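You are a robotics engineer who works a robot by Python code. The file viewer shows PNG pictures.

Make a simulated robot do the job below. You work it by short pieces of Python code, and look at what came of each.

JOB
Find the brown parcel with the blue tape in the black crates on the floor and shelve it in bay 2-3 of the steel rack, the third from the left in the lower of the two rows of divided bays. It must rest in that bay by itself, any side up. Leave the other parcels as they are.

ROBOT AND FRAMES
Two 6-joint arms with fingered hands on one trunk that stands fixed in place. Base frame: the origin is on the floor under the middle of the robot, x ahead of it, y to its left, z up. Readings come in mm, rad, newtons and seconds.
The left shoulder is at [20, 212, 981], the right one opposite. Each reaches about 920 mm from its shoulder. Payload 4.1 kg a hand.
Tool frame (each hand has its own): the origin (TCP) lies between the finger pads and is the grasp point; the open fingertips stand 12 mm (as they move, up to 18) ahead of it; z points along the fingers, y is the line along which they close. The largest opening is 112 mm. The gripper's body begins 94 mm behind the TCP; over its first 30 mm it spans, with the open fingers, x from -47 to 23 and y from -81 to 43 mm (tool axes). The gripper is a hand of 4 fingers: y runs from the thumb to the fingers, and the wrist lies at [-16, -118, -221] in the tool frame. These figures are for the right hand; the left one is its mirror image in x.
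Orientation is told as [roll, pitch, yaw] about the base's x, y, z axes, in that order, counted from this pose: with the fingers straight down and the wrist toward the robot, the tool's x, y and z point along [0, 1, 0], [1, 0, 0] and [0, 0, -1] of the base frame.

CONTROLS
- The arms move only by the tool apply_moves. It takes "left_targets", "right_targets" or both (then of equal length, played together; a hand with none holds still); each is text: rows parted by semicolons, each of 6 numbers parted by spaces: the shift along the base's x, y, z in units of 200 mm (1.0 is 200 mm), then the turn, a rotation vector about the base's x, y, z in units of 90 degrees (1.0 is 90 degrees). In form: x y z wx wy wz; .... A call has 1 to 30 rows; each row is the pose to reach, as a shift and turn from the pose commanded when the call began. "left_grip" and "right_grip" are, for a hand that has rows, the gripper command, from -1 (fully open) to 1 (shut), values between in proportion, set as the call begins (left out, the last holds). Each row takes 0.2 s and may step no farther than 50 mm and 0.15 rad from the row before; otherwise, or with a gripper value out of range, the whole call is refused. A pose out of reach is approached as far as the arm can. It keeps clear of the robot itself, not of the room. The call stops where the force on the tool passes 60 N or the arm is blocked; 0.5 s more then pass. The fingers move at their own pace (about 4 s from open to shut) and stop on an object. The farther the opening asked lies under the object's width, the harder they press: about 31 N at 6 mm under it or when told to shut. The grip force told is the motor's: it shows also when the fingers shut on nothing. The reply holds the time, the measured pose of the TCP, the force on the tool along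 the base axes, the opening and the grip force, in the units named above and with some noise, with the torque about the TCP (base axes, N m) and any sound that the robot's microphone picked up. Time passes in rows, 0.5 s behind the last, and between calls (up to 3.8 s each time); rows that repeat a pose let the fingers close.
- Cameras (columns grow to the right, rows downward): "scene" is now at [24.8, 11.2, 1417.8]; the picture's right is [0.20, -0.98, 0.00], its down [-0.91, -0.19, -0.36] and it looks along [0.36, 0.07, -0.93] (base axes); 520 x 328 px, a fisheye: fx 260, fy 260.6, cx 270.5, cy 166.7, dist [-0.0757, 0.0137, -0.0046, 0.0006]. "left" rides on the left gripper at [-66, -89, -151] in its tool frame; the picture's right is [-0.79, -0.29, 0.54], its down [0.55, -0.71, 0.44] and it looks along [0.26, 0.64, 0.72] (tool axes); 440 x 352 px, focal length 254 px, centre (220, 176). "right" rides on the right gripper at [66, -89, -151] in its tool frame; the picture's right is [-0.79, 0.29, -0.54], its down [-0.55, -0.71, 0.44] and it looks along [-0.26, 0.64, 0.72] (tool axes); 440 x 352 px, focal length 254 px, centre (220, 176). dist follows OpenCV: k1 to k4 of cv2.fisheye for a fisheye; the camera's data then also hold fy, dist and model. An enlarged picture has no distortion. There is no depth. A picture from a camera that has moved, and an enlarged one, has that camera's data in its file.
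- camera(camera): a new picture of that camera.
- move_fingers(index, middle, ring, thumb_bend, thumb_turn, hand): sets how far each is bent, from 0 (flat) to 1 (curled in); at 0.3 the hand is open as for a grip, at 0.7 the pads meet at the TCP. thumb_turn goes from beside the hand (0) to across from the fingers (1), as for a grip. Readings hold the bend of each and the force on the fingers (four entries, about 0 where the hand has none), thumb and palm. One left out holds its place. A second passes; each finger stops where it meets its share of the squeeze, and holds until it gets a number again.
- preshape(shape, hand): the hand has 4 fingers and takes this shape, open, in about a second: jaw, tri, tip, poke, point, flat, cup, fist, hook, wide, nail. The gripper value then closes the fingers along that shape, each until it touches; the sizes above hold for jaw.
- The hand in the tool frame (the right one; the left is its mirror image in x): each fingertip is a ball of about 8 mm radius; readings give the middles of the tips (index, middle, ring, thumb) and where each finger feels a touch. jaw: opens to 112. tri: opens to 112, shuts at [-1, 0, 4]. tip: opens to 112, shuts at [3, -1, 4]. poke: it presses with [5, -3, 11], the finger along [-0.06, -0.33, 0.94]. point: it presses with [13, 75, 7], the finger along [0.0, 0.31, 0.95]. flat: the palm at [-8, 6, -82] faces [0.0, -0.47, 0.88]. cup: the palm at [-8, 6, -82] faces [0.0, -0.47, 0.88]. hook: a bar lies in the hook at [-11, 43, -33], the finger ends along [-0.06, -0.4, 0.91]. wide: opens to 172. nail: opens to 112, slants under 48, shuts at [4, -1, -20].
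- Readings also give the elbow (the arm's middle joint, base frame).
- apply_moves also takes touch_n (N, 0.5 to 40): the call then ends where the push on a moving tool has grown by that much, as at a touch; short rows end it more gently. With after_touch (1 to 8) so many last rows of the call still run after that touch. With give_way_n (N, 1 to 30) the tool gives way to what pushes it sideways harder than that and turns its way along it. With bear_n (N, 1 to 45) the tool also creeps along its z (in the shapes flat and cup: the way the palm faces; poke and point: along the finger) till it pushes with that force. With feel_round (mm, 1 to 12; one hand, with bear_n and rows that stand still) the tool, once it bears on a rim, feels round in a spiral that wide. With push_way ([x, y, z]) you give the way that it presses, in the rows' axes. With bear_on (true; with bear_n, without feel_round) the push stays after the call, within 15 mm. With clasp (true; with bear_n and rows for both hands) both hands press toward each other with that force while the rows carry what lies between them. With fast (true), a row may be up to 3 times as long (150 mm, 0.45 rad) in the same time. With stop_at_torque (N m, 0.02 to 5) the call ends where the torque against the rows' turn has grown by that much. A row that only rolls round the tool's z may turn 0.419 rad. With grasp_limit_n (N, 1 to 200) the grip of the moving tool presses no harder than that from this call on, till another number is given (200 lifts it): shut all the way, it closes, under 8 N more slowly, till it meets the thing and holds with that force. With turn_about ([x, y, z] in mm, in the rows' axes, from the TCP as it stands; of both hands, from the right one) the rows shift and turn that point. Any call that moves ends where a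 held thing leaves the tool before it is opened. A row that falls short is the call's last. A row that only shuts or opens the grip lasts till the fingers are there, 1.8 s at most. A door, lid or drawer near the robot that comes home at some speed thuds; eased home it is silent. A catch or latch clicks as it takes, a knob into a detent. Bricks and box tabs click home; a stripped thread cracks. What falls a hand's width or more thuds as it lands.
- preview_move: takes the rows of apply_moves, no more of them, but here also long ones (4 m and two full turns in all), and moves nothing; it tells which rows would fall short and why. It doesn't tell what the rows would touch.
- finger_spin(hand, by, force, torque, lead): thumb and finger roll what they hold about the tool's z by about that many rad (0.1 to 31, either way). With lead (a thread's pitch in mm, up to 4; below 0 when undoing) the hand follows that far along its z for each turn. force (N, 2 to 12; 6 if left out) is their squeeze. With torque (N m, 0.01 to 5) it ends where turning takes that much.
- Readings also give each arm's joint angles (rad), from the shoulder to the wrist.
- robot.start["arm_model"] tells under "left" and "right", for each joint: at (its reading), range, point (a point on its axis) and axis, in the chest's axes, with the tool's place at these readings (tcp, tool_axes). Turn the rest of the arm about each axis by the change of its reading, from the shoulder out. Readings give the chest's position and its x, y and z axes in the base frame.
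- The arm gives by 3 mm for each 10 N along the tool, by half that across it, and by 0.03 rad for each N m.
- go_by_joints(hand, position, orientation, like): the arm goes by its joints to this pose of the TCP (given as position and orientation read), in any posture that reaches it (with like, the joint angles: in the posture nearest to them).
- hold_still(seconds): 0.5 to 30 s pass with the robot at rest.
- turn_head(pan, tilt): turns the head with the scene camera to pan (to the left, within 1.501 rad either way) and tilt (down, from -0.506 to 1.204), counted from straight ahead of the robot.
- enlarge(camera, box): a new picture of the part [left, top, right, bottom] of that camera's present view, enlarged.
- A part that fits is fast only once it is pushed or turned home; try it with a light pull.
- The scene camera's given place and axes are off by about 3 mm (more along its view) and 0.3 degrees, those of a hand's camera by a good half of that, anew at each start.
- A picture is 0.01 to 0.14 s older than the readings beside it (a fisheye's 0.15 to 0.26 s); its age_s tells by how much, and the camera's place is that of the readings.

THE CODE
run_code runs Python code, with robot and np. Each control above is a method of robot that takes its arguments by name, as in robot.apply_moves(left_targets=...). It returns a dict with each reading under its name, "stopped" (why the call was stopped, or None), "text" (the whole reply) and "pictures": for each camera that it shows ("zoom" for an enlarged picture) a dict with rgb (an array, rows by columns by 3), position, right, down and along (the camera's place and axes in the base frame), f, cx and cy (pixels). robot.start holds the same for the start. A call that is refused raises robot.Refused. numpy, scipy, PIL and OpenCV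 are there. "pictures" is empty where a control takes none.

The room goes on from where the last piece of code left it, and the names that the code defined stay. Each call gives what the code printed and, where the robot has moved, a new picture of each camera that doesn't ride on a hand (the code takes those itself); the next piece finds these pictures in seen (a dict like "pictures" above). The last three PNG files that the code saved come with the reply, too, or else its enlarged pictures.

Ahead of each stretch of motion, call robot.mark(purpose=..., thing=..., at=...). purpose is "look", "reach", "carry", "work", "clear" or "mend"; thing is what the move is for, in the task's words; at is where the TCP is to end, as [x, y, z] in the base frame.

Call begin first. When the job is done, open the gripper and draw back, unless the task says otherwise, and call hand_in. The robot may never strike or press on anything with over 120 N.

Request:
begin()

```text
The code runs in /workdir/runs/start0.
t: 0.0
left_position: [219.1, 559.6, 1064.9]
left_orientation: [0.0, 0.001, 0.0]
left_force: [0.1, -0.3, 1.1]
left_ft_torque: [-0.02, 0.0, 0.02]
left_gripper_width: 111.7
left_grip_force: 0.0
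left_shape: jaw
left_bend: [0.3, 0.3, 0.3, 0.3, 0.97]
left_finger forces: [0.1, 0.1, 0.0, 0.1, 0.0, 0.0]
left_fingertips: [[-12.8, 63.2, 3.7], [10.2, 63.9, 3.9], [34.4, 63.8, -0.2], [-0.3, -64.4, 1.6]]
left_joint angles: [1.012, -0.187, 0.0, 1.656, 0.428, 1.079, -1.218]
left_elbow: [3.2, 310.6, 1339.3]
right_position: [462.7, 0.3, 1127.1]
right_orientation: [0.0, -0.002, 0.312]
right_force: [-0.6, -0.1, 0.0]
right_ft_torque: [0.02, -0.02, -0.01]
right_gripper_width: 111.5
right_grip_force: 0.1
right_shape: jaw
right_bend: [0.3, 0.3, 0.3, 0.3, 0.97]
right_finger forces: [0.0, 0.0, 0.0, 0.0, 0.1, 0.0]
right_fingertips: [[12.1, 63.5, 3.8], [-10.3, 64.5, 3.9], [-34.2, 64.3, 0.1], [0.5, -63.5, 1.3]]
right_joint angles: [-0.799, 0.305, 0.0, 1.712, -0.682, 0.867, 0.761]
right_elbow: [121.7, -231.3, 1342.8]
chest position: [-1.0, -1.2, 979.9]
chest axes: [[1.0, 0.0, 0.0], [0.0, 1.0, 0.0], [0.0, 0.0, 1.0]]
head pan, tilt: [0.201, 1.201]
at 0 s; pictures: scene
```

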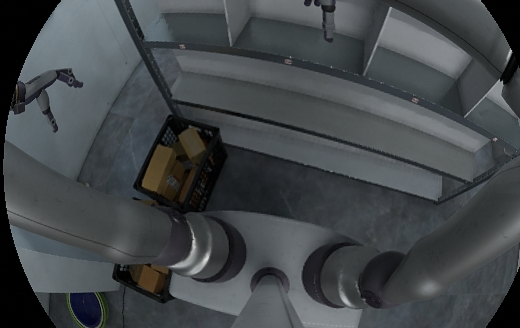

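```python
import numpy as np, cv2
from PIL import Image
print(robot.start.keys())
print(robot.start['arm_model'])
p=robot.start['pictures']['scene']
print({k:v for k,v in p.items() if k!='rgb'})
def save(p,name,s=2):
    im=Image.fromarray(np.array(p['rgb']).astype(np.uint8))
    im=im.resize((int(im.width*s),int(im.height*s)),Image.LANCZOS); im.save(name)
save(p,'s0.png',3)
r=robot.enlarge(camera='scene',box=[120,100,240,220]); z1=r['pictures']['zoom']; print({k:v for k,v in z1.items() if k!='rgb'}, z1['rgb'].shape); save(z1,'z1.png',1.5)
r=robot.enlarge(camera='scene',box=[95,215,195,315]); z2=r['pictures']['zoom']; save(z2,'z2.png',1.5)
```

```text
dict_keys(['stopped', 'text', 't', 'left_position', 'left_orientation', 'left_force', 'left_ft_torque', 'left_gripper_width', 'left_grip_force', 'left_shape', 'left_bend', 'left_finger forces', 'left_fingertips', 'left_joint angles', 'left_elbow', 'right_position', 'right_orientation', 'right_force', 'right_ft_torque', 'right_gripper_width', 'right_grip_force', 'right_shape', 'right_bend', 'right_finger forces', 'right_fingertips', 'right_joint angles', 'right_elbow', 'chest position', 'chest axes', 'head pan, tilt', 'pictures', 'arm_model'])
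{'left': {'at': [1.01247, -0.18623, 0.0, 1.65579, 0.42726, 1.07861, -1.21859], 'range': [[-2.25147, 2.25147], [-1.46608, 2.05949], [0.0, 0.0], [0.03491, 2.56563], [-2.86234, 2.86234], [-2.00713, 2.00713], [-3.00197, 3.00197]], 'point': [[20.0, 156.6, -151.4], [20.0, 211.9, 0.0], [9.1, 233.1, 109.1], [2.4, 313.2, 359.6], [47.8, 397.0, 377.1], [101.6, 576.6, 304.7], [143.7, 576.6, 248.8]], 'axis': [[0.0, 0.3429, 0.9394], [-0.8481, 0.4977, -0.1817], [0.0, 0.0, 0.0], [-0.8481, 0.4977, -0.1817], [-0.5271, -0.8273, 0.1945], [-0.7498, 0.3449, -0.5647], [-0.6017, -0.0001, 0.7988]], 'slides': [False, False, False, False, False, False, False], 'tcp': [219.7, 560.1, 83.3], 'tool_axes': [[-0.0001, 1.0, 0.0001], [1.0, 0.0001, -0.0002], [-0.0002, 0.0001, -1.0]]}, 'right': {'at': [-0.79936, 0.30578, 0.0, 1.71234, -0.68173, 0.86691, 0.76131], 'range': [[-2.25147, 2.25147], [-1.46608, 2.05949], [0.0, 0.0], [0.03491, 2.56563], [-2.86234, 2.86234], [-2.00713, 2.00713], [-3.00197, 3.00197]], 'point': [[20.0, -156.6, -151.4], [20.0, -211.9, 0.0], [43.4, -225.8, 108.3], [122.3, -231.1, 359.2], [189.7, -163.8, 377.3], [356.4, -52.1, 368.0], [396.5, -39.2, 312.1]], 'axis': [[0.0, 0.3429, -0.9394], [-0.717, 0.6549, 0.239], [0.0, 0.0, 0.0], [-0.717, 0.6549, 0.239], [0.6285, 0.7555, -0.1847], [-0.7467, 0.5197, -0.4151], [0.5727, 0.1849, -0.7987]], 'slides': [False, False, False, False, False, False, False], 'tcp': [463.8, -0.1, 146.6], 'tool_axes': [[-0.3072, 0.9516, 0.0], [0.9517, 0.3072, 0.0], [0.0, 0.0, -1.0]]}}
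{'position': array([  24.8,   11.2, 1417.8]), 'right': array([ 0.1997, -0.9799,  0.    ]), 'down': array([-0.9133, -0.1862, -0.3624]), 'along': array([ 0.3551,  0.0724, -0.932 ]), 'f': 260.0, 'cx': 270.5, 'cy': 166.7, 'fy': 260.6, 'dist': array([-0.0757,  0.0137, -0.0046,  0.0006]), 'model': 'fisheye', 'age_s': 0.238}
{'position': array([  24.8,   11.2, 1417.8]), 'right': array([ 0.1997, -0.9799,  0.    ]), 'down': array([-0.9133, -0.1862, -0.3624]), 'along': array([ 0.3551,  0.0724, -0.932 ]), 'f': 894.9, 'cx': 625.5, 'cy': 289.2, 'age_s': 0.238} (520, 520, 3)
at 0 s; pictures: s0.png, z1.png, z2.png
```

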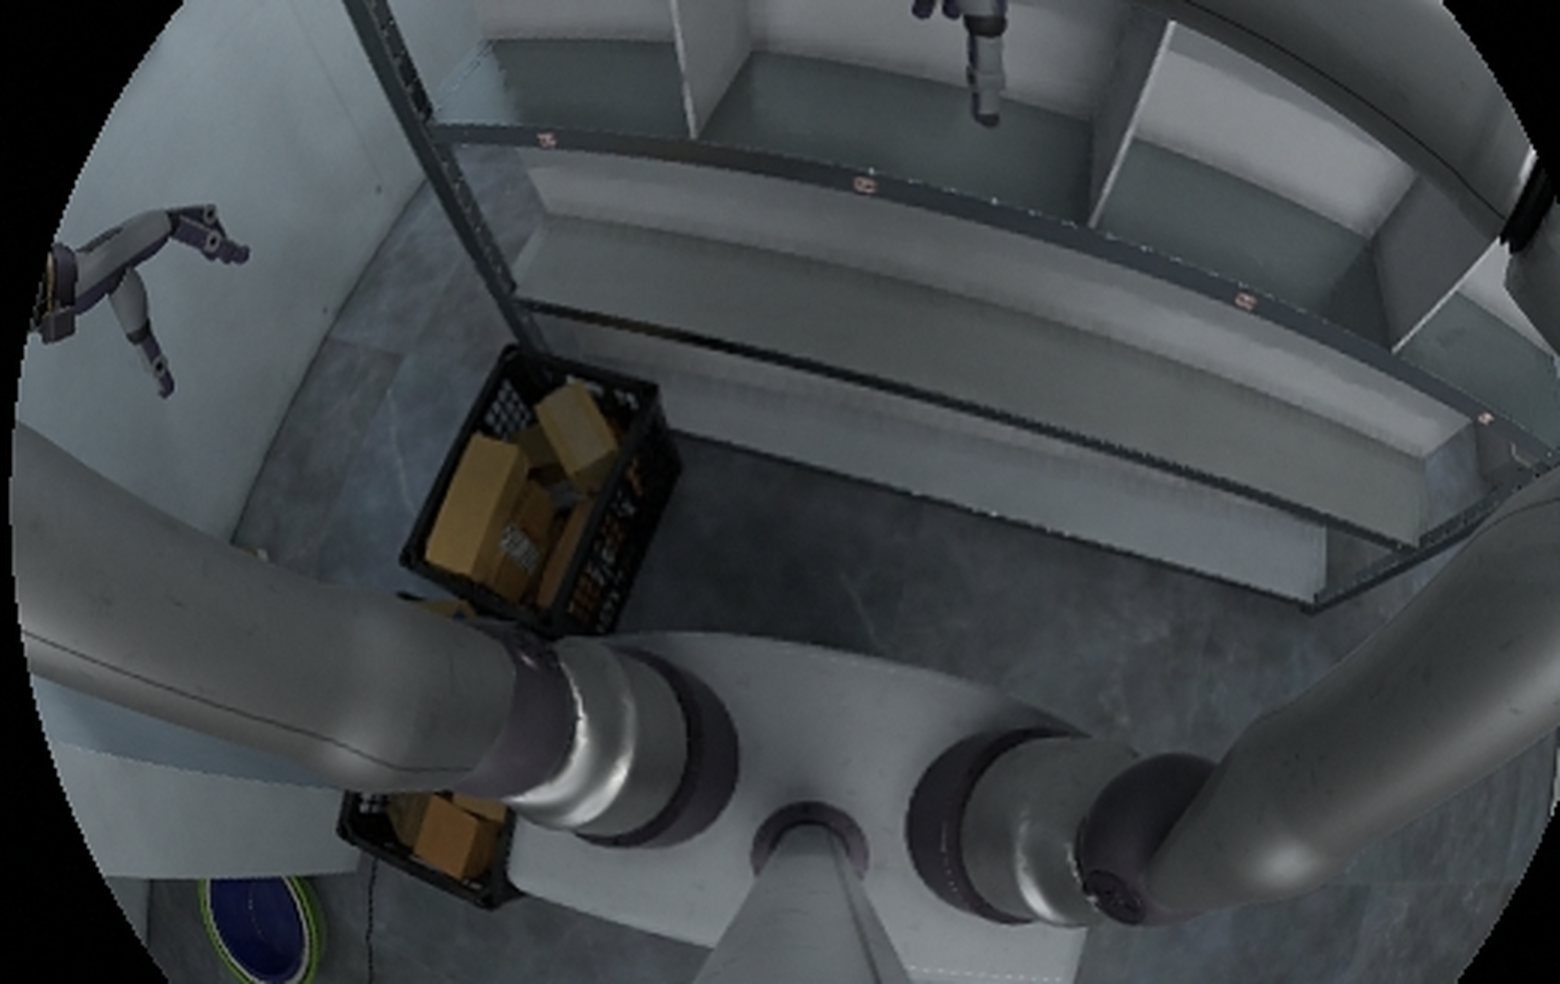

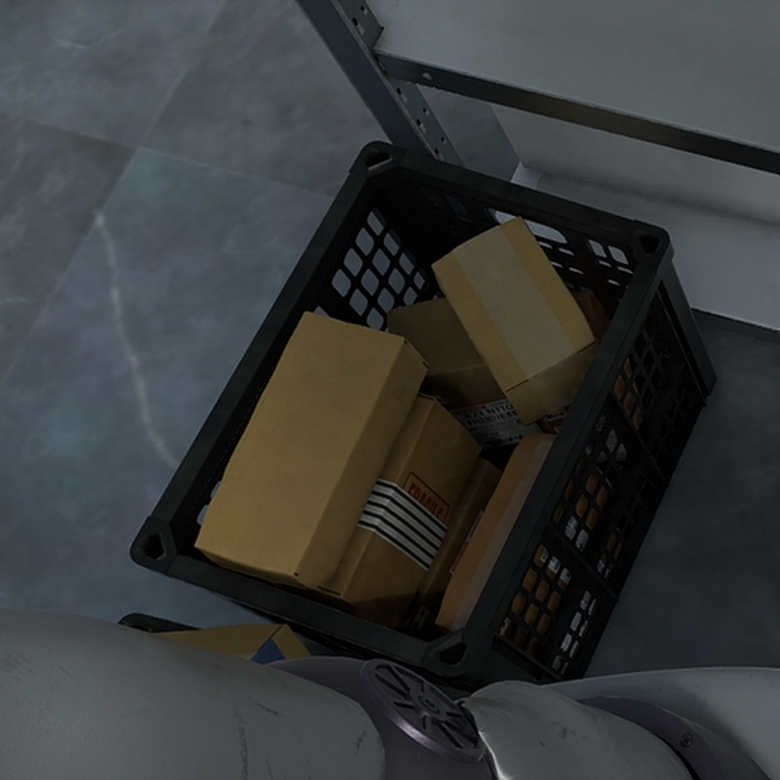

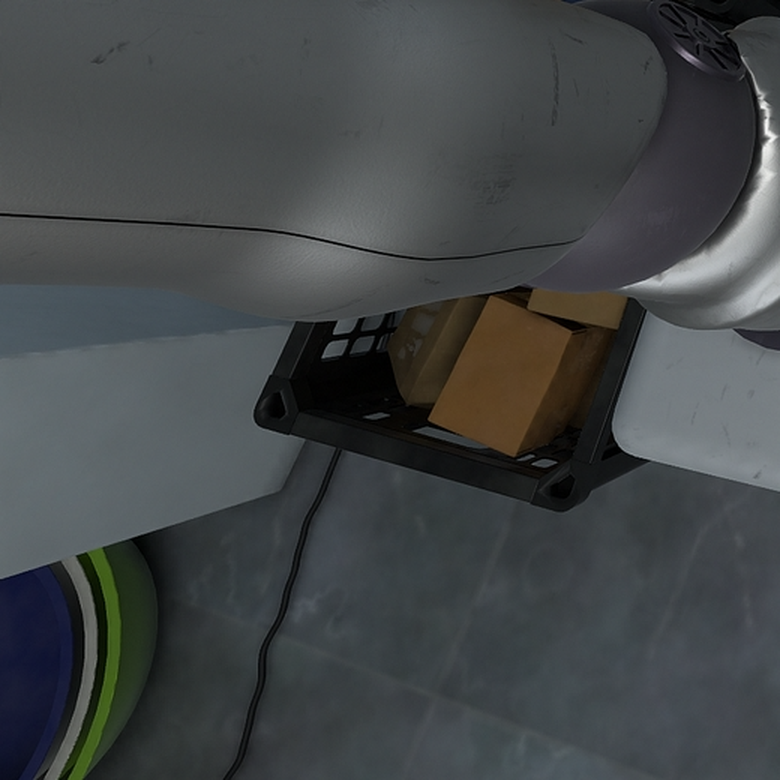

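```python
L0=robot.camera(camera='left')['pictures']['left']; print({k:v for k,v in L0.items() if k!='rgb'}); save(L0,'l0.png',2.5)
R0=robot.camera(camera='right')['pictures']['right']; print({k:v for k,v in R0.items() if k!='rgb'}); save(R0,'r0.png',2.5)
r=robot.enlarge(camera='scene',box=[125,180,175,230]); z3=r['pictures']['zoom']; save(z3,'z3.png',1.5)
```

```text
{'position': array([ 129.4,  494.5, 1214.6]), 'right': array([-0.2862, -0.7916, -0.5399]), 'down': array([-0.7106,  0.5533, -0.4345]), 'along': array([ 0.6428,  0.2593, -0.7209]), 'f': 253.6, 'cx': 220.0, 'cy': 176.0, 'age_s': 0.05}
{'position': array([ 359.1,   34.9, 1277.9]), 'right': array([ 0.5151, -0.6661,  0.5395]), 'down': array([-0.5073, -0.7442, -0.4345]), 'along': array([ 0.6909, -0.0499, -0.7212]), 'f': 253.6, 'cx': 220.0, 'cy': 176.0, 'age_s': 0.028}
at 0 s; pictures: l0.png, r0.png, z3.png
```

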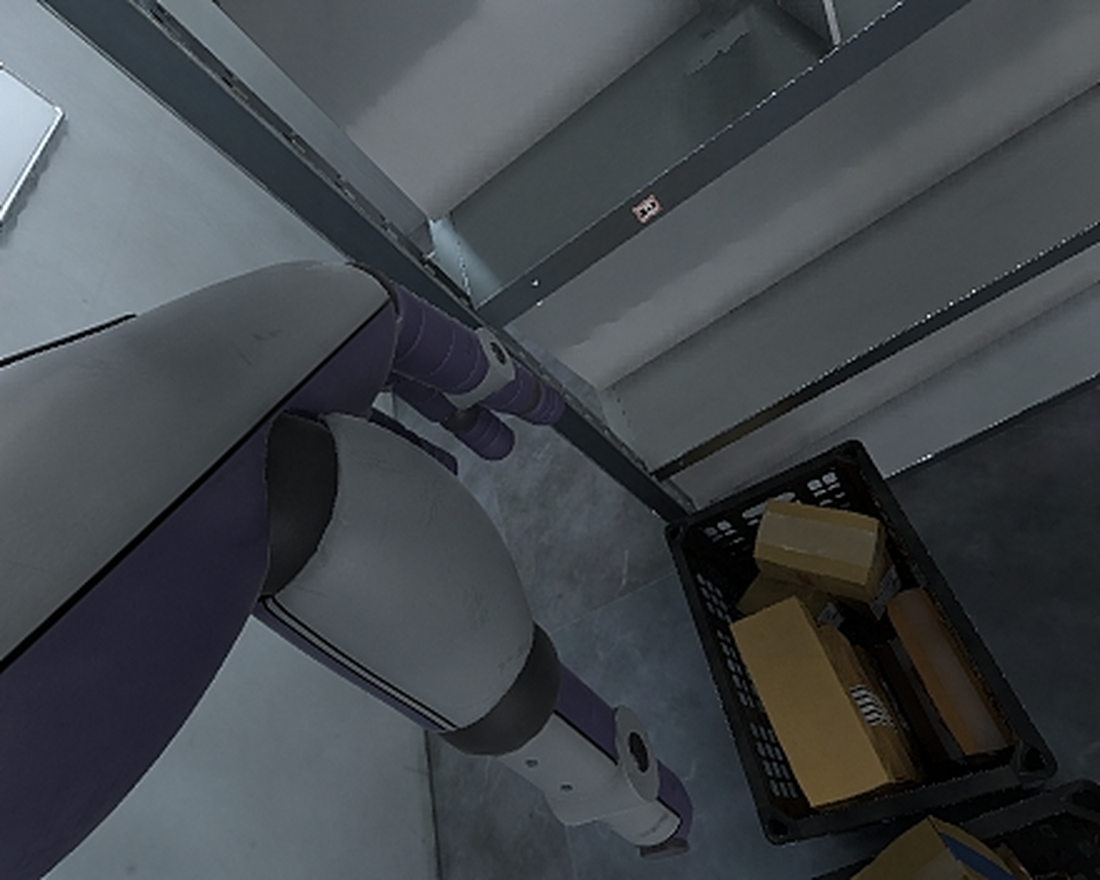

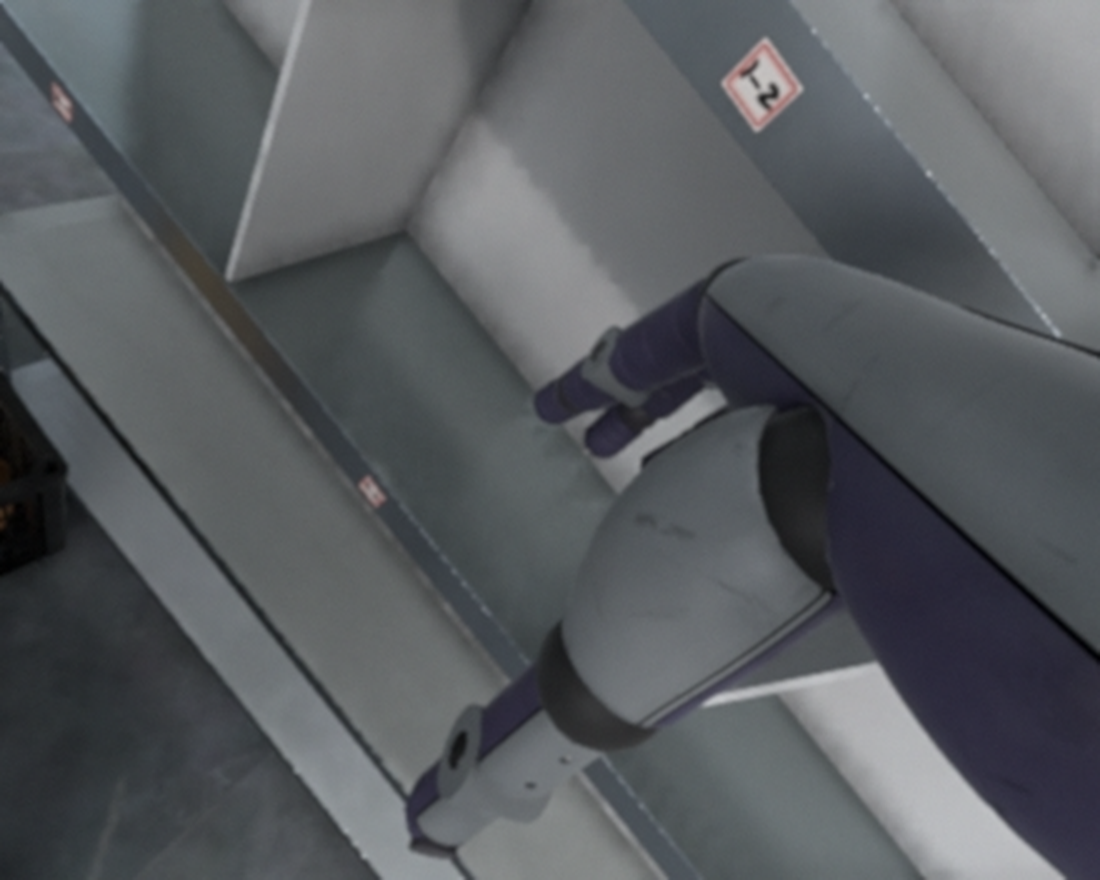

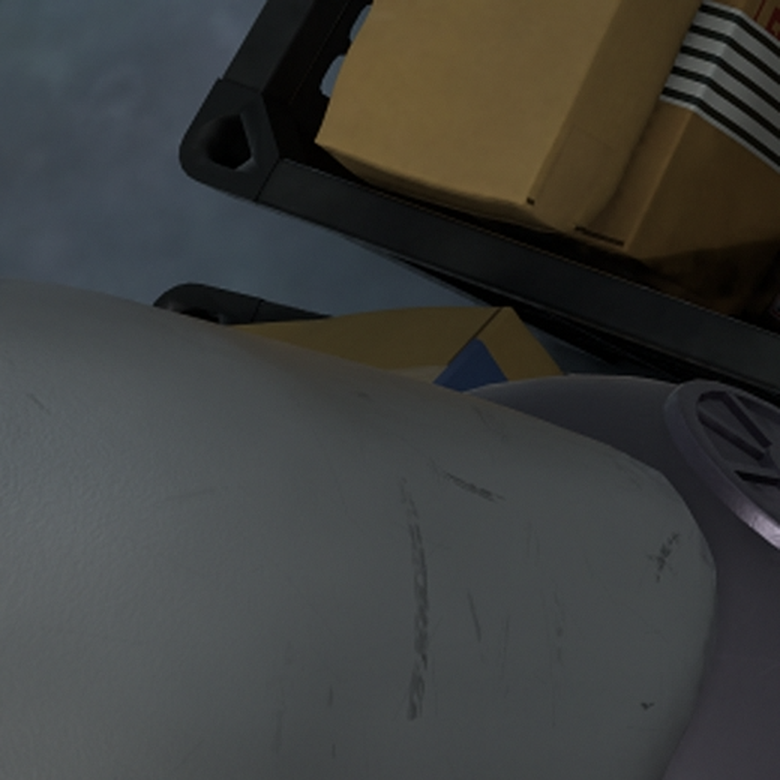

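```python
from scipy.spatial.transform import Rotation as Rot
from scipy.optimize import least_squares
np.set_printoptions(precision=3,suppress=True,linewidth=160)
S0=robot.start['pictures']['scene']
def ray(p,u,v):
    if p.get('model')=='fisheye':
        xd=(u-p['cx'])/p['f']; yd=(v-p['cy'])/p['fy']; td=np.hypot(xd,yd); k=p['dist']; t=td
        for _ in range(30):
            t=td/(1+k[0]*t**2+k[1]*t**4+k[2]*t**6+k[3]*t**8)
        d=np.array([np.sin(t)*xd/td,np.sin(t)*yd/td,np.cos(t)]) if td>0 else np.array([0,0,1.])
    else:
        d=np.array([(u-p['cx'])/p['f'],(v-p['cy'])/p['f'],1.])
    w=d[0]*np.array(p['right'])+d[1]*np.array(p['down'])+d[2]*np.array(p['along'])
    return np.array(p['position'],float),w/np.linalg.norm(w)
def proj(p,X):
    X=np.atleast_2d(np.array(X,float))-p['position']
    x=X@p['right'];y=X@p['down'];z=X@p['along']
    if p.get('model')=='fisheye':
        r=np.hypot(x,y);t=np.arctan2(r,z);k=p['dist'];td=t*(1+k[0]*t**2+k[1]*t**4+k[2]*t**6+k[3]*t**8)
        return np.stack([p['cx']+p['f']*td*x/r,p['cy']+p['fy']*td*y/r],-1)
    return np.stack([p['cx']+p['f']*x/z,p['cy']+p['f']*y/z],-1)
def tri(*obs):
    A=np.zeros((3,3));b=np.zeros(3);rs=[]
    for p,u,v in obs:
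        o,d=ray(p,u,v);M=np.eye(3)-np.outer(d,d);A+=M;b+=M@o;rs.append((o,M))
    X=np.linalg.solve(A,b)
    return X,[round(float(np.linalg.norm(M@(X-o))),1) for o,M in rs]
def onz(p,u,v,z):
    o,d=ray(p,u,v);return o+d*(z-o[2])/d[2]
def onx(p,u,v,x):
    o,d=ray(p,u,v);return o+d*(x-o[0])/d[0]
def saveb(p,name,s=2,g=0.6):
    a=(np.clip(np.array(p['rgb'])/255.,0,1)**g*255).astype(np.uint8)
    im=Image.fromarray(a); im=im.resize((int(im.width*s),int(im.height*s)),Image.LANCZOS); im.save(name)
print('crate1 corners')
print(tri((z1,378/1.5,155/1.5),(L0,677/2.5,532/2.5)))
print(tri((z1,650/1.5,240/1.5),(L0,852/2.5,450/2.5)))
print(tri((z1,152/1.5,545/1.5),(L0,778/2.5,830/2.5)))
print(tri((z1,450/1.5,653/1.5),(L0,1038/2.5,763/2.5)))
print('blue corner',tri((z3,503/1.5,307/1.5),(L0,930/2.5,817/2.5)))
print('labels')
print(tri((S0,547/3,140/3),(L0,647/2.5,208/2.5),(R0,62/2.5,102/2.5)))
print(tri((S0,865/3,185/3),(R0,372/2.5,490/2.5)))
print('div1 foot',tri((S0,693/3,138/3),(L0,836/2.5,45/2.5),(R0,230/2.5,280/2.5)))
print('div1 back',tri((S0,752/3,52/3),(R0,407/2.5,232/2.5)))
zl=robot.enlarge(camera='left',box=[320,262,440,352])['pictures']['zoom']; saveb(zl,'zl.png',2)
zr=robot.enlarge(camera='scene',box=[340,0,520,160])['pictures']['zoom']; saveb(zr,'zr.png',2,0.8)
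print(zl['rgb'].shape,zr['rgb'].shape,{k:v for k,v in zr.items() if k!='rgb'})
```

```text
crate1 corners
(array([613.21 , 675.639, 322.565]), [1.3, 1.3])
(array([576.664, 396.001, 324.86 ]), [0.1, 0.1])
(array([209.006, 733.188, 317.406]), [1.7, 1.7])
(array([170.195, 449.732, 327.368]), [1.3, 1.3])
blue corner (array([160.83 , 568.135, 372.123]), [0.1, 0.1])
labels
(array([635.79 , 456.352, 832.486]), [3.1, 1.8, 1.4])
(array([613.978,  73.893, 821.318]), [0.5, 0.5])
div1 foot (array([627.614, 263.945, 852.013]), [1.8, 1.0, 1.0])
div1 back (array([829.79 , 253.067, 832.433]), [0.9, 0.9])
(352, 440, 3) (520, 520, 3) {'position': array([  24.8,   11.2, 1417.8]), 'right': array([ 0.2 , -0.98,  0.  ]), 'down': array([-0.913, -0.186, -0.362]), 'along': array([ 0.355,  0.072, -0.932]), 'f': 245.5, 'cx': -6.7, 'cy': 526.3, 'age_s': 0.238}
at 0 s; pictures: zl.png, zr.png
```

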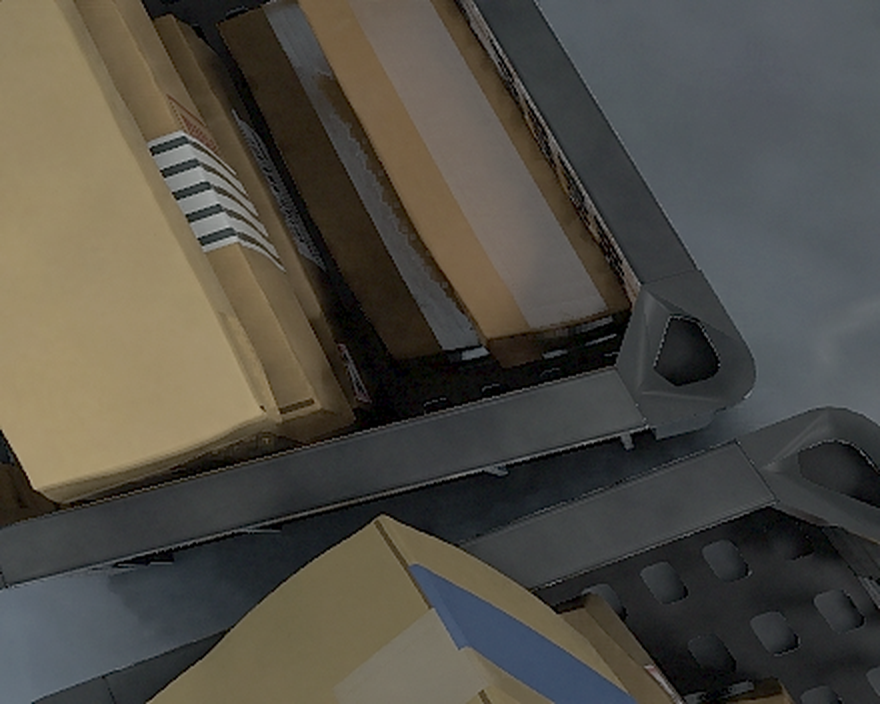

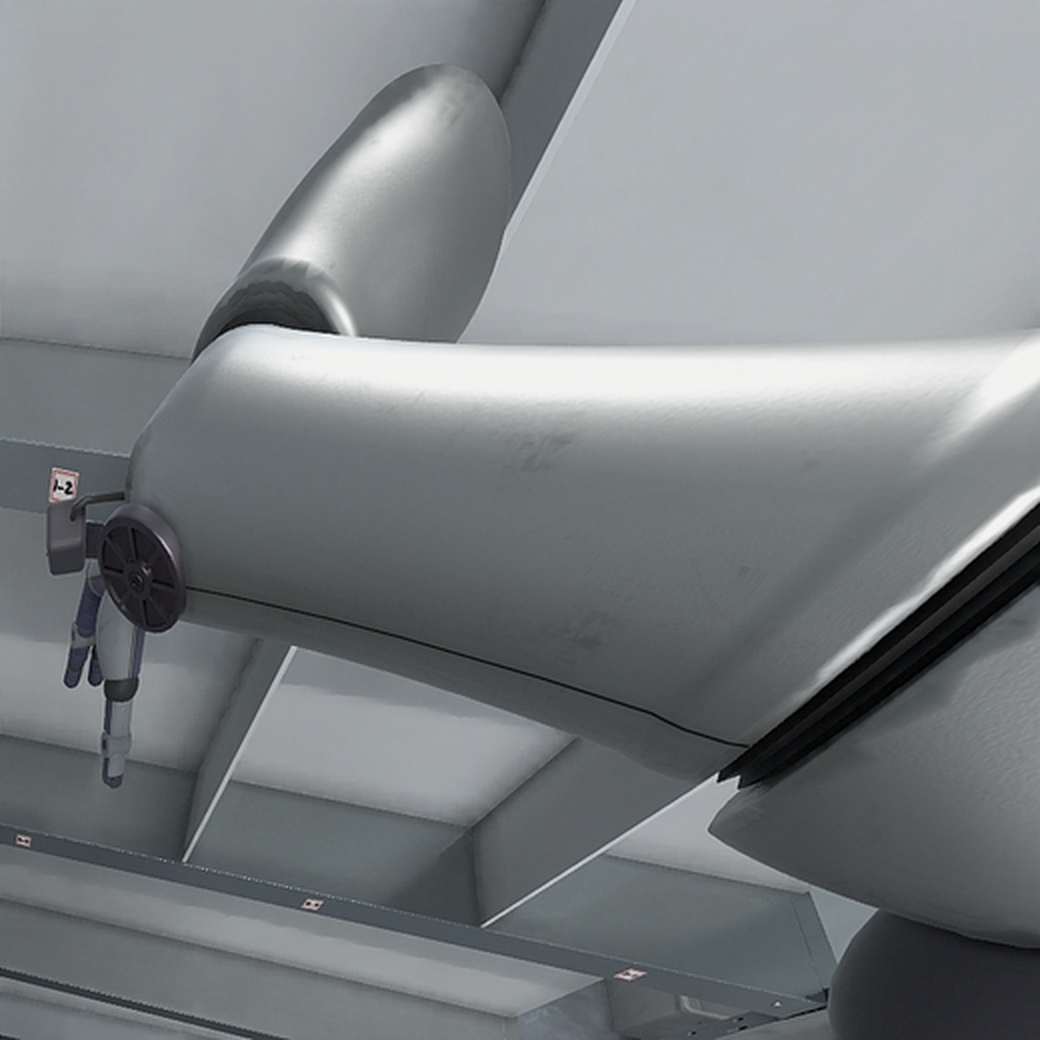

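```python
za=robot.enlarge(camera='scene',box=[400,85,430,115])['pictures']['zoom']; saveb(za,'za.png',1.5,0.8)
zb=robot.enlarge(camera='scene',box=[355,10,500,130])['pictures']['zoom']; saveb(zb,'zb.png',2,0.8)
zc=robot.enlarge(camera='right',box=[220,230,400,352])['pictures']['zoom']; saveb(zc,'zc.png',2,0.8)
print('1-2 label',tri((zr,64/2,486/2),(R0,762/2.5,85/2.5)))
```

```text
1-2 label (array([ 571.455,   61.583, 1222.824]), [0.0, 0.0])
at 0 s; pictures: za.png, zb.png, zc.png
```

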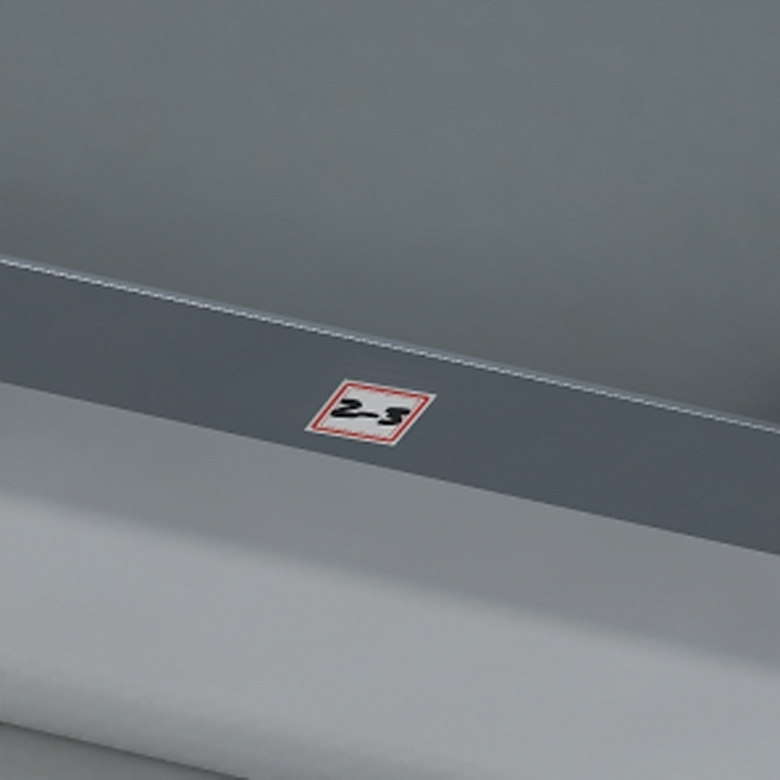

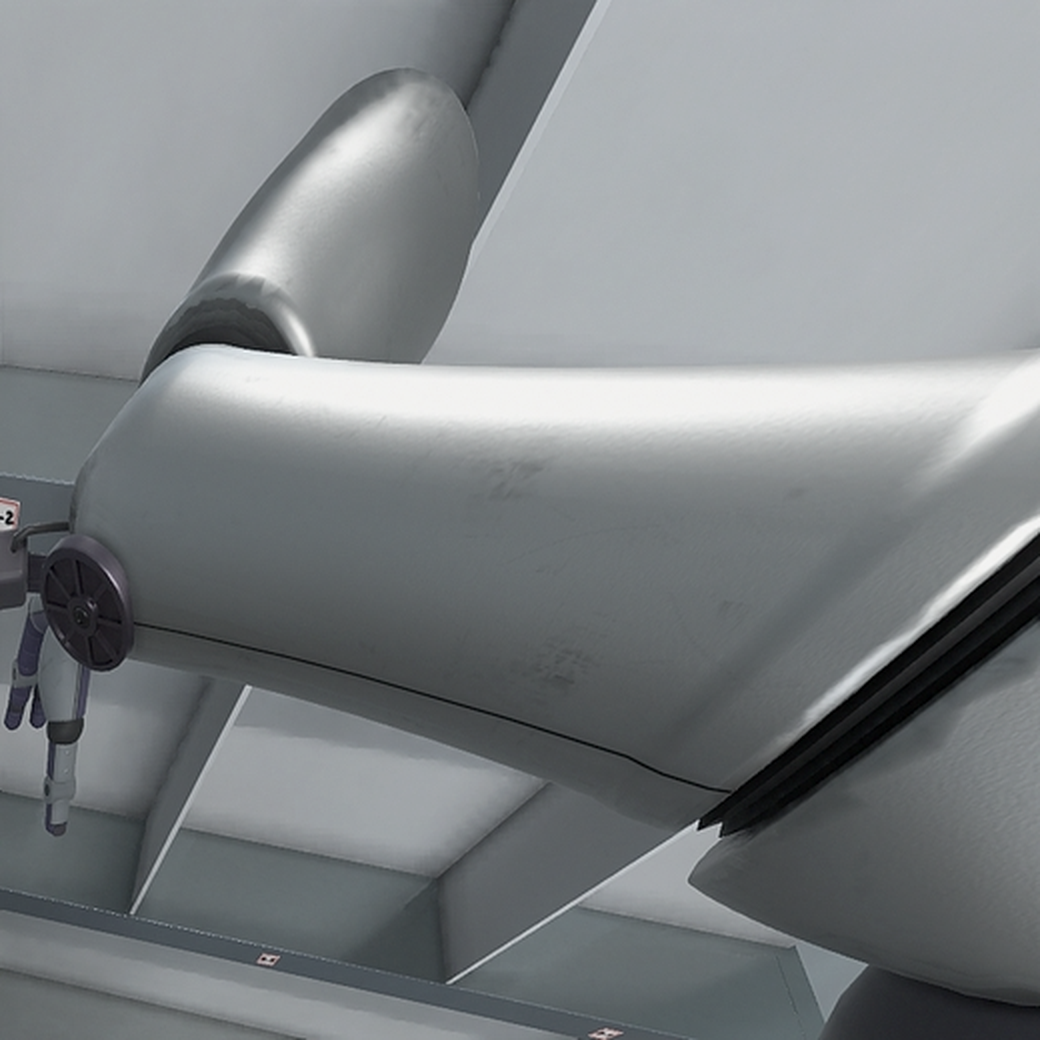

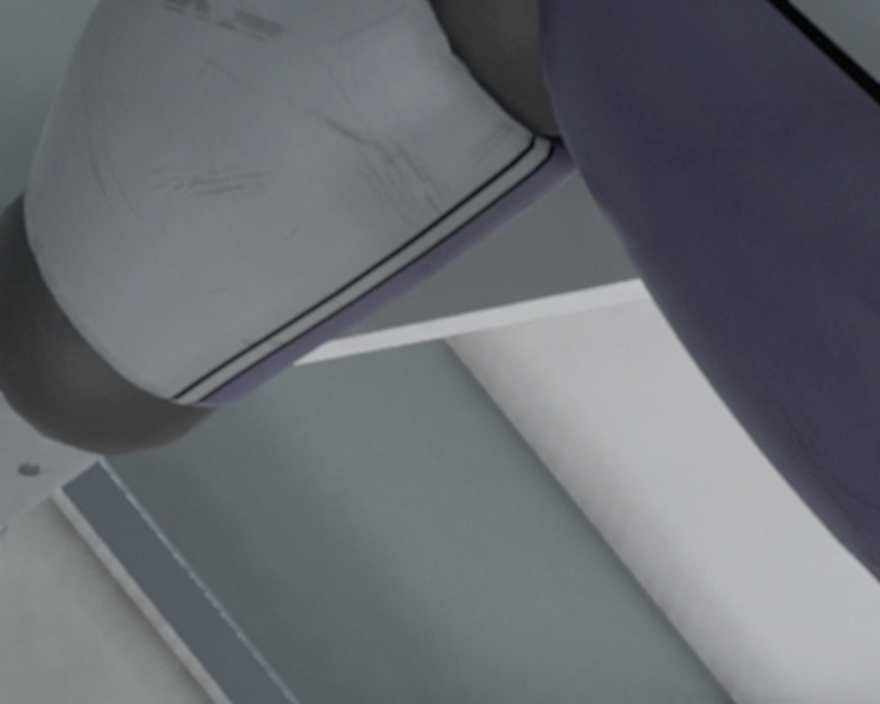

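```python
for z in (840,850):
    print('z',z)
    for n,(p,u,v) in dict(edgeL=(S0,436/3,124/3),d1=(S0,693/3,139/3),d2=(zb,133/2,914/2),d3=(zb,450/2,983/2),e1=(za,0,259/1.5),e2=(za,779/1.5,430/1.5),d2b=(zb,145/2,820/2),d3b=(zb,438/2,878/2),d1b=(S0,752/3,52/3),Rd1=(R0,230/2.5,280/2.5),Rd1b=(R0,407/2.5,232/2.5),Re=(zc,105/2,460/2),Re2=(zc,297/2,703/2),Rb=(zc,447/2,343/2),Rb2=(zc,735/2,703/2),Le=(L0,836/2.5,45/2.5),Le2=(L0,478/2.5,308/2.5)).items():
        print(n,onz(p,u,v,z))
print('crate2 corners',onz(z3,190/1.5,310/1.5,322),onz(z2,275/1.5,405/1.5,322),onz(z2,563/1.5,488/1.5,322),onz(zl,845/2,470/2,322))
AM=robot.start['arm_model']; CH=np.array(robot.start['chest position'])
def fk(q,hand='left',pts=False):
    m=AM[hand];R=np.eye(3);t=np.zeros(3);P=[]
    for i in range(7):
        a=np.array(m['axis'][i]);p=np.array(m['point'][i]);P.append(R@p+t+CH)
        if np.linalg.norm(a)<.5: continue
        Ri=Rot.from_rotvec(a/np.linalg.norm(a)*(q[i]-m['at'][i])).as_matrix()
        t=t+R@(p-Ri@p);R=R@Ri
    T=R@np.array(m['tcp'])+t+CH; A=R@np.array(m['tool_axes']).T
    return (T,A,np.array(P)) if pts else (T,A)
IDX=[0,1,3,4,5,6]
def ik(T,A,q0,hand='left'):
    rg=np.array(AM[hand]['range'])[IDX]
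    def f(x):
        q=np.zeros(7);q[IDX]=x;t,a=fk(q,hand)
        return np.r_[t-T,200*Rot.from_matrix(a@A.T).as_rotvec()]
    s=least_squares(f,np.clip(np.array(q0)[IDX],rg[:,0]+1e-4,rg[:,1]-1e-4),bounds=(rg[:,0],rg[:,1]),max_nfev=60)
    q=np.zeros(7);q[IDX]=s.x;return q,np.linalg.norm(s.fun)
B0=np.array([[0,1,0],[1,0,0],[0,0,-1.]]).T
def rpy2A(o): return Rot.from_euler('xyz',o).as_matrix()@B0
def A2rpy(A): return Rot.from_matrix(A@B0.T).as_euler('xyz')
print(fk(robot.start['left_joint angles'],'left',True))
print(fk(robot.start['right_joint angles'],'right',True), rpy2A(robot.start['right_orientation']))
```

```text
z 840
edgeL [659.488 637.803 840.   ]
d1 [636.4   269.213 840.   ]
d2 [ 603.244 -172.303  840.   ]
d3 [ 570.525 -589.491  840.   ]
e1 [ 590.572 -266.716  840.   ]
e2 [ 575.812 -451.042  840.   ]
d2b [ 790.295 -180.061  840.   ]
d3b [ 757.989 -601.439  840.   ]
d1b [818.491 249.038 840.   ]
Rd1 [636.024 269.797 840.   ]
Rd1b [822.52  250.302 840.   ]
Re [ 595.974 -199.08   840.   ]
Re2 [ 585.906 -320.764  840.   ]
Rb [ 778.631 -333.237  840.   ]
Rb2 [ 760.891 -563.969  840.   ]
Le [645.835 255.556 840.   ]
Le2 [671.268 648.52  840.   ]
z 850
edgeL [648.503 626.959 850.   ]
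d1 [625.815 264.747 850.   ]
d2 [ 593.233 -169.127  850.   ]
d3 [ 561.08  -579.095  850.   ]
e1 [ 580.781 -261.906  850.   ]
e2 [ 566.276 -443.042  850.   ]
d2b [ 777.046 -176.751  850.   ]
d3b [ 745.3   -590.836  850.   ]
d1b [804.754 244.922 850.   ]
Rd1 [629.7   264.433 850.   ]
Rd1b [811.937 245.383 850.   ]
Re [ 590.565 -193.737  850.   ]
Re2 [ 580.726 -312.642  850.   ]
Rb [ 769.05 -324.83  850.  ]
Rb2 [ 751.716 -550.293  850.   ]
Le [632.048 261.935 850.   ]
Le2 [656.803 644.408 850.   ]
crate2 corners [141.543 715.111 322.   ] [-270.22   724.148  322.   ] [-279.316  441.024  322.   ] [126.931 433.    322.   ]
(array([ 218.871,  558.524, 1063.506]), array([[-0.   ,  1.   ,  0.001],
       [ 1.   ,  0.   , -0.   ],
       [-0.   ,  0.001, -1.   ]]), array([[  19.   ,  155.4  ,  828.5  ],
       [  19.   ,  210.7  ,  979.9  ],
       [   8.047,  231.832, 1089.008],
       [   1.235,  311.771, 1339.556],
       [  46.655,  395.547, 1357.116],
       [ 100.567,  575.142, 1284.788],
       [ 142.718,  575.113, 1228.927]]))
(array([ 462.95 ,   -1.648, 1126.939]), array([[-0.307,  0.952,  0.001],
       [ 0.952,  0.307,  0.   ],
       [ 0.   ,  0.001, -1.   ]]), array([[  19.   , -157.8  ,  828.5  ],
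       [  19.   , -213.1  ,  979.9  ],
       [  42.351, -227.073, 1088.201],
       [ 121.151, -232.554, 1339.129],
       [ 188.58 , -165.31 , 1357.324],
       [ 355.35 ,  -53.697, 1348.23 ],
       [ 395.5  ,  -40.789, 1292.368]])) [[-0.307  0.952  0.002]
 [ 0.952  0.307  0.001]
 [ 0.     0.002 -1.   ]]
at 0 s; pictures: none, as the robot has not moved
```

```python
def pl(p,a,b,s):
    o,d1=ray(p,a[0]/s,a[1]/s);o,d2=ray(p,b[0]/s,b[1]/s);n=np.cross(d1,d2);return n/np.linalg.norm(n)
def edge(n1,n2):
    d=np.cross(n1,n2);return d/np.linalg.norm(d),np.linalg.norm(d)
print(tri((z3,503/1.5,307/1.5),(zl,380/2,517/2)),tri((z3,480/1.5,338/1.5),(zl,412/2,566/2)))
print(edge(pl(z3,(503,307),(435,380),1.5),pl(zl,(378,520),(460,645),2)))
print(edge(pl(z3,(503,307),(230,325),1.5),pl(zl,(380,517),(150,703),2)))
print(edge(pl(z3,(510,308),(566,374),1.5),pl(zl,(385,517),(560,610),2)))
for u,v in[(150,703),(500,703),(560,610),(640,690)]: print(onz(zl,u/2,v/2,372),onz(zl,u/2,v/2,330))
zw=robot.enlarge(camera='scene',box=[40,120,220,328])['pictures']['zoom']; saveb(zw,'zw.png',2,0.7)
```

```text
(array([161.161, 568.151, 371.977]), [0.4, 0.4]) (array([146.193, 566.487, 382.918]), [0.4, 0.4])
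(array([-0.706, -0.089,  0.703]), np.float64(0.5699503194820115))
(array([-0.201,  0.954, -0.224]), np.float64(0.20842275290337497))
(array([-0.35 , -0.234, -0.907]), np.float64(0.32935639978713244))
[138.615 670.403 372.   ] [139.074 679.171 330.   ]
[105.052 566.499 372.   ] [103.839 570.087 330.   ]
[121.084 534.138 372.   ] [120.669 536.114 330.   ]
[ 95.846 526.874 372.   ] [ 94.173 528.487 330.   ]
at 0 s; pictures: zw.png
```

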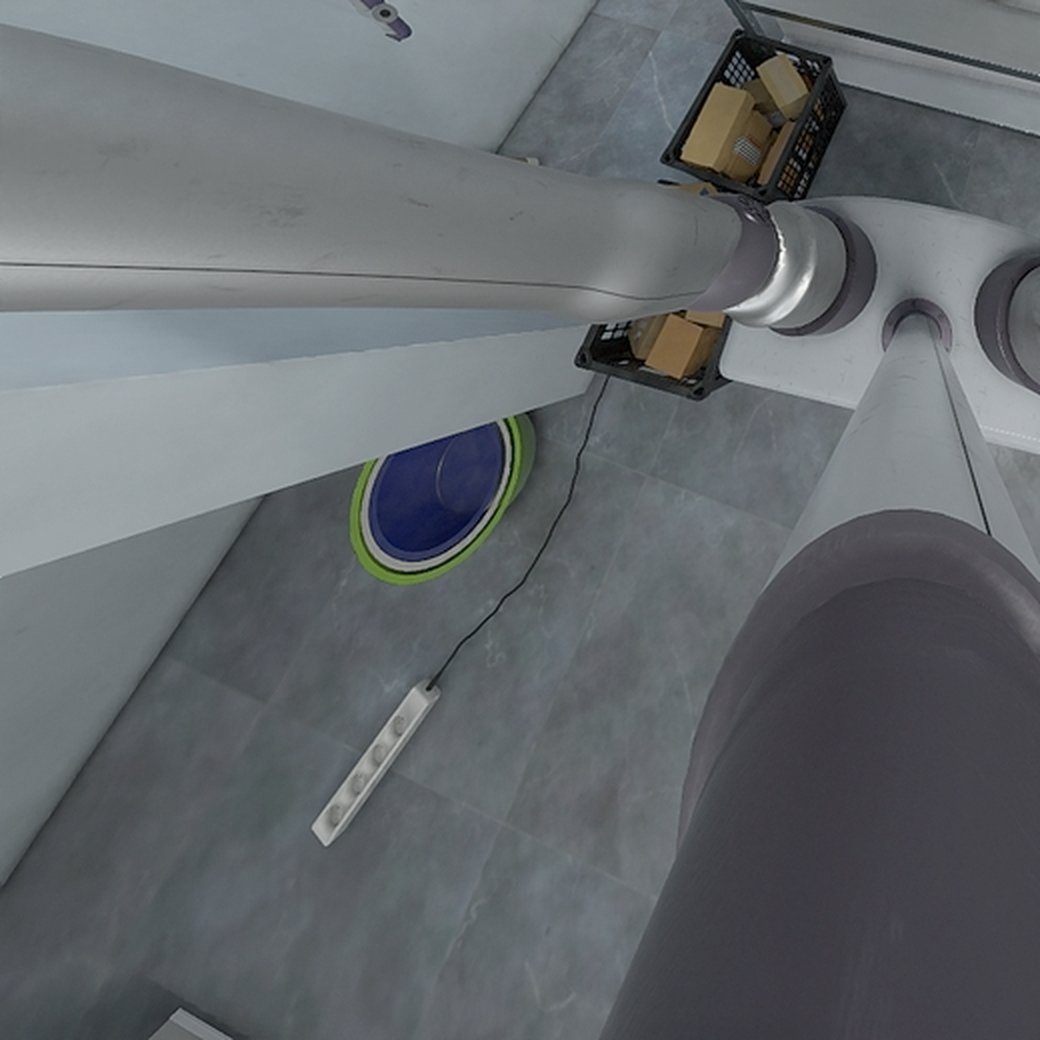

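```python
print('pillar',onz(z2,280/1.5,490/1.5,0),onz(z2,305/1.5,442/1.5,0),'wall',onz(zw,500/2,150/2,0),onz(zw,598/2,0,0),onz(zw,262/2,497/2,0))
st=robot.start
def cur(st,h='left'): return np.array(st[h+'_position'],float),rpy2A(st[h+'_orientation'])
CMD={h:cur(st,h) for h in('left','right')}
def rows_txt(poses,h):
    T0,A0=CMD[h];out=[]
    for T,A in poses:
        out.append(' '.join('%.5f'%v for v in np.r_[(T-T0)/200,Rot.from_matrix(A@A0.T).as_rotvec()/(np.pi/2)]))
    return '; '.join(out)
def lin(P0,P1,n,ease=True):
    rv=Rot.from_matrix(P1[1]@P0[1].T).as_rotvec();out=[]
    for i in range(1,n+1):
        s=i/n
        if ease: s=0.5*s+0.5*(3*s*s-2*s**3)
        out.append((P0[0]+s*(P1[0]-P0[0]),Rot.from_rotvec(s*rv).as_matrix()@P0[1]))
    return out
def camL(T,A):
    T0,A0=cur(robot.start); M=A@A0.T
    return dict(position=T+M@(L0['position']-T0),right=M@L0['right'],down=M@L0['down'],along=M@L0['along'],f=253.6,cx=220,cy=176)
for T,o in [((230,630,720),(-0.15,0.7,0)),((200,640,650),(-0.15,0.7,0)),((230,650,600),(-0.2,0.75,0))]:
    A=rpy2A(o);T=np.array(T,float);c=camL(T,A)
    q,e=ik(T,A,st['left_joint angles'])
    print(A[:,2],A[:,1],c['position'],q,e);print(proj(c,[[161,568,372],[115,562,418],[130,700,350],[20,530,260],[-270,724,322],[-279,441,322]]))
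    print(fk(q,'left',True)[2][3:])
```

```text
pillar [-435.777  886.599    0.   ] [-385.23   880.957    0.   ] wall [ 173.239 1518.504    0.   ] [ 821.707 1477.305    0.   ] [-827.708 1611.05     0.   ]
[-0.637 -0.149 -0.756] [ 0.765 -0.    -0.644] [262.846 587.988 898.467] [ 0.926  0.663  0.     1.554 -0.251  0.785 -0.658] 8.45480694340796e-14
[[287.399 198.108]
 [305.646 222.048]
 [238.818 237.061]
 [323.672 234.272]
 [314.796 389.658]
 [438.181 346.262]]
[[ 173.859  497.106 1163.952]
 [ 230.1    558.797 1114.748]
 [ 279.063  679.426  961.636]
 [ 275.667  671.068  892.239]]
[-0.637 -0.149 -0.756] [ 0.765 -0.    -0.644] [232.846 597.988 828.467] [ 1.01   0.787  0.     1.547 -0.269  0.655 -0.707] 4.174927040370156e-13
[[289.324 186.558]
 [311.014 213.367]
 [233.558 232.115]
 [329.878 229.534]
 [320.209 405.842]
 [462.448 357.427]]
[[ 172.75   522.155 1118.61 ]
 [ 220.579  581.482 1058.755]
 [ 249.063  689.427  891.636]
 [ 245.667  681.068  822.239]]
[-0.668 -0.199 -0.717] [ 0.732  0.    -0.682] [273.021 615.921 777.994] [ 0.987  0.988  0.     1.268 -0.257  0.794 -0.669] 2.998268664235964e-13
[[299.097 201.28 ]
 [325.131 234.242]
 [234.456 248.355]
 [334.527 243.502]
 [319.065 429.003]
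 [466.345 379.165]]
[[ 201.502  529.752 1049.054]
 [ 252.514  592.374  995.518]
 [ 289.21   710.181  836.876]
 [ 282.682  699.071  768.093]]
at 0 s; pictures: none, as the robot has not moved
```

```python
def go(left=None,right=None,**kw):
    a={}
    if left is not None: a['left_targets']=rows_txt(left,'left')
    if right is not None: a['right_targets']=rows_txt(right,'right')
    r=robot.apply_moves(**a,**kw)
    for h,P in(('left',left),('right',right)):
        if P is not None: CMD[h]=P[-1] if not r['stopped'] else cur(r,h)
    return r
P1=(np.array([225,630,680.]),rpy2A((-0.15,0.7,0)))
path=lin(CMD['left'],P1,12)
print(robot.preview_move(left_targets=rows_txt(path,'left'))['text'])
robot.mark(purpose='reach',thing='brown parcel with the blue tape',at=[225,630,680])
r=go(left=path);print(r['text'],r['pictures'].keys())
L1=robot.camera(camera='left')['pictures']['left'];saveb(L1,'l1.png',2.5)
zl1=robot.enlarge(camera='left',box=[215,150,415,310])['pictures']['zoom'];saveb(zl1,'zl1.png',2.5)
```

```text
every row is in reach
left fingertips at the last pose, as now bent (base frame): [[272.0, 618.0, 637.0], [271.0, 641.0, 634.0], [271.0, 664.0, 634.0], [175.0, 630.0, 719.0]]
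t: 2.9
left_position: [225.1, 629.5, 678.4]
left_orientation: [-0.151, 0.702, 0.003]
left_force: [-0.4, -0.6, -0.2]
left_ft_torque: [0.0, 0.03, -0.02]
left_gripper_width: 111.7
left_grip_force: 0.1
left_shape: jaw
left_bend: [0.3, 0.3, 0.3, 0.3, 0.97]
left_finger forces: [0.0, 0.0, 0.0, 0.1, 0.1, 0.1]
left_fingertips: [[-12.8, 63.2, 3.7], [10.2, 63.9, 3.9], [34.4, 63.8, -0.2], [-0.3, -64.4, 1.6]]
left_joint angles: [0.953, 0.738, 0.0, 1.56, -0.265, 0.702, -0.656]
left_elbow: [180.8, 510.6, 1139.6]
right_position: [462.7, 0.3, 1127.1]
right_orientation: [0.0, -0.002, 0.312]
right_force: [-0.7, 0.3, 0.7]
right_ft_torque: [-0.01, -0.03, 0.0]
right_gripper_width: 111.5
right_grip_force: 0.1
right_shape: jaw
right_bend: [0.3, 0.3, 0.3, 0.3, 0.97]
right_finger forces: [0.1, 0.0, 0.0, 0.0, 0.0, 0.0]
right_fingertips: [[12.1, 63.5, 3.8], [-10.3, 64.5, 3.9], [-34.2, 64.3, 0.1], [0.5, -63.5, 1.3]]
right_joint angles: [-0.799, 0.305, 0.0, 1.712, -0.682, 0.867, 0.761]
right_elbow: [121.7, -231.3, 1342.8]
left joints allow a turn about the tool's z of: [1.047, -0.175]
chest position: [-1.0, -1.2, 979.9]
chest axes: [[1.0, 0.0, 0.0], [0.0, 1.0, 0.0], [0.0, 0.0, 1.0]]
head pan, tilt: [0.201, 1.201] dict_keys([])
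at 3 s; pictures: scene, l1.png, zl1.png
```

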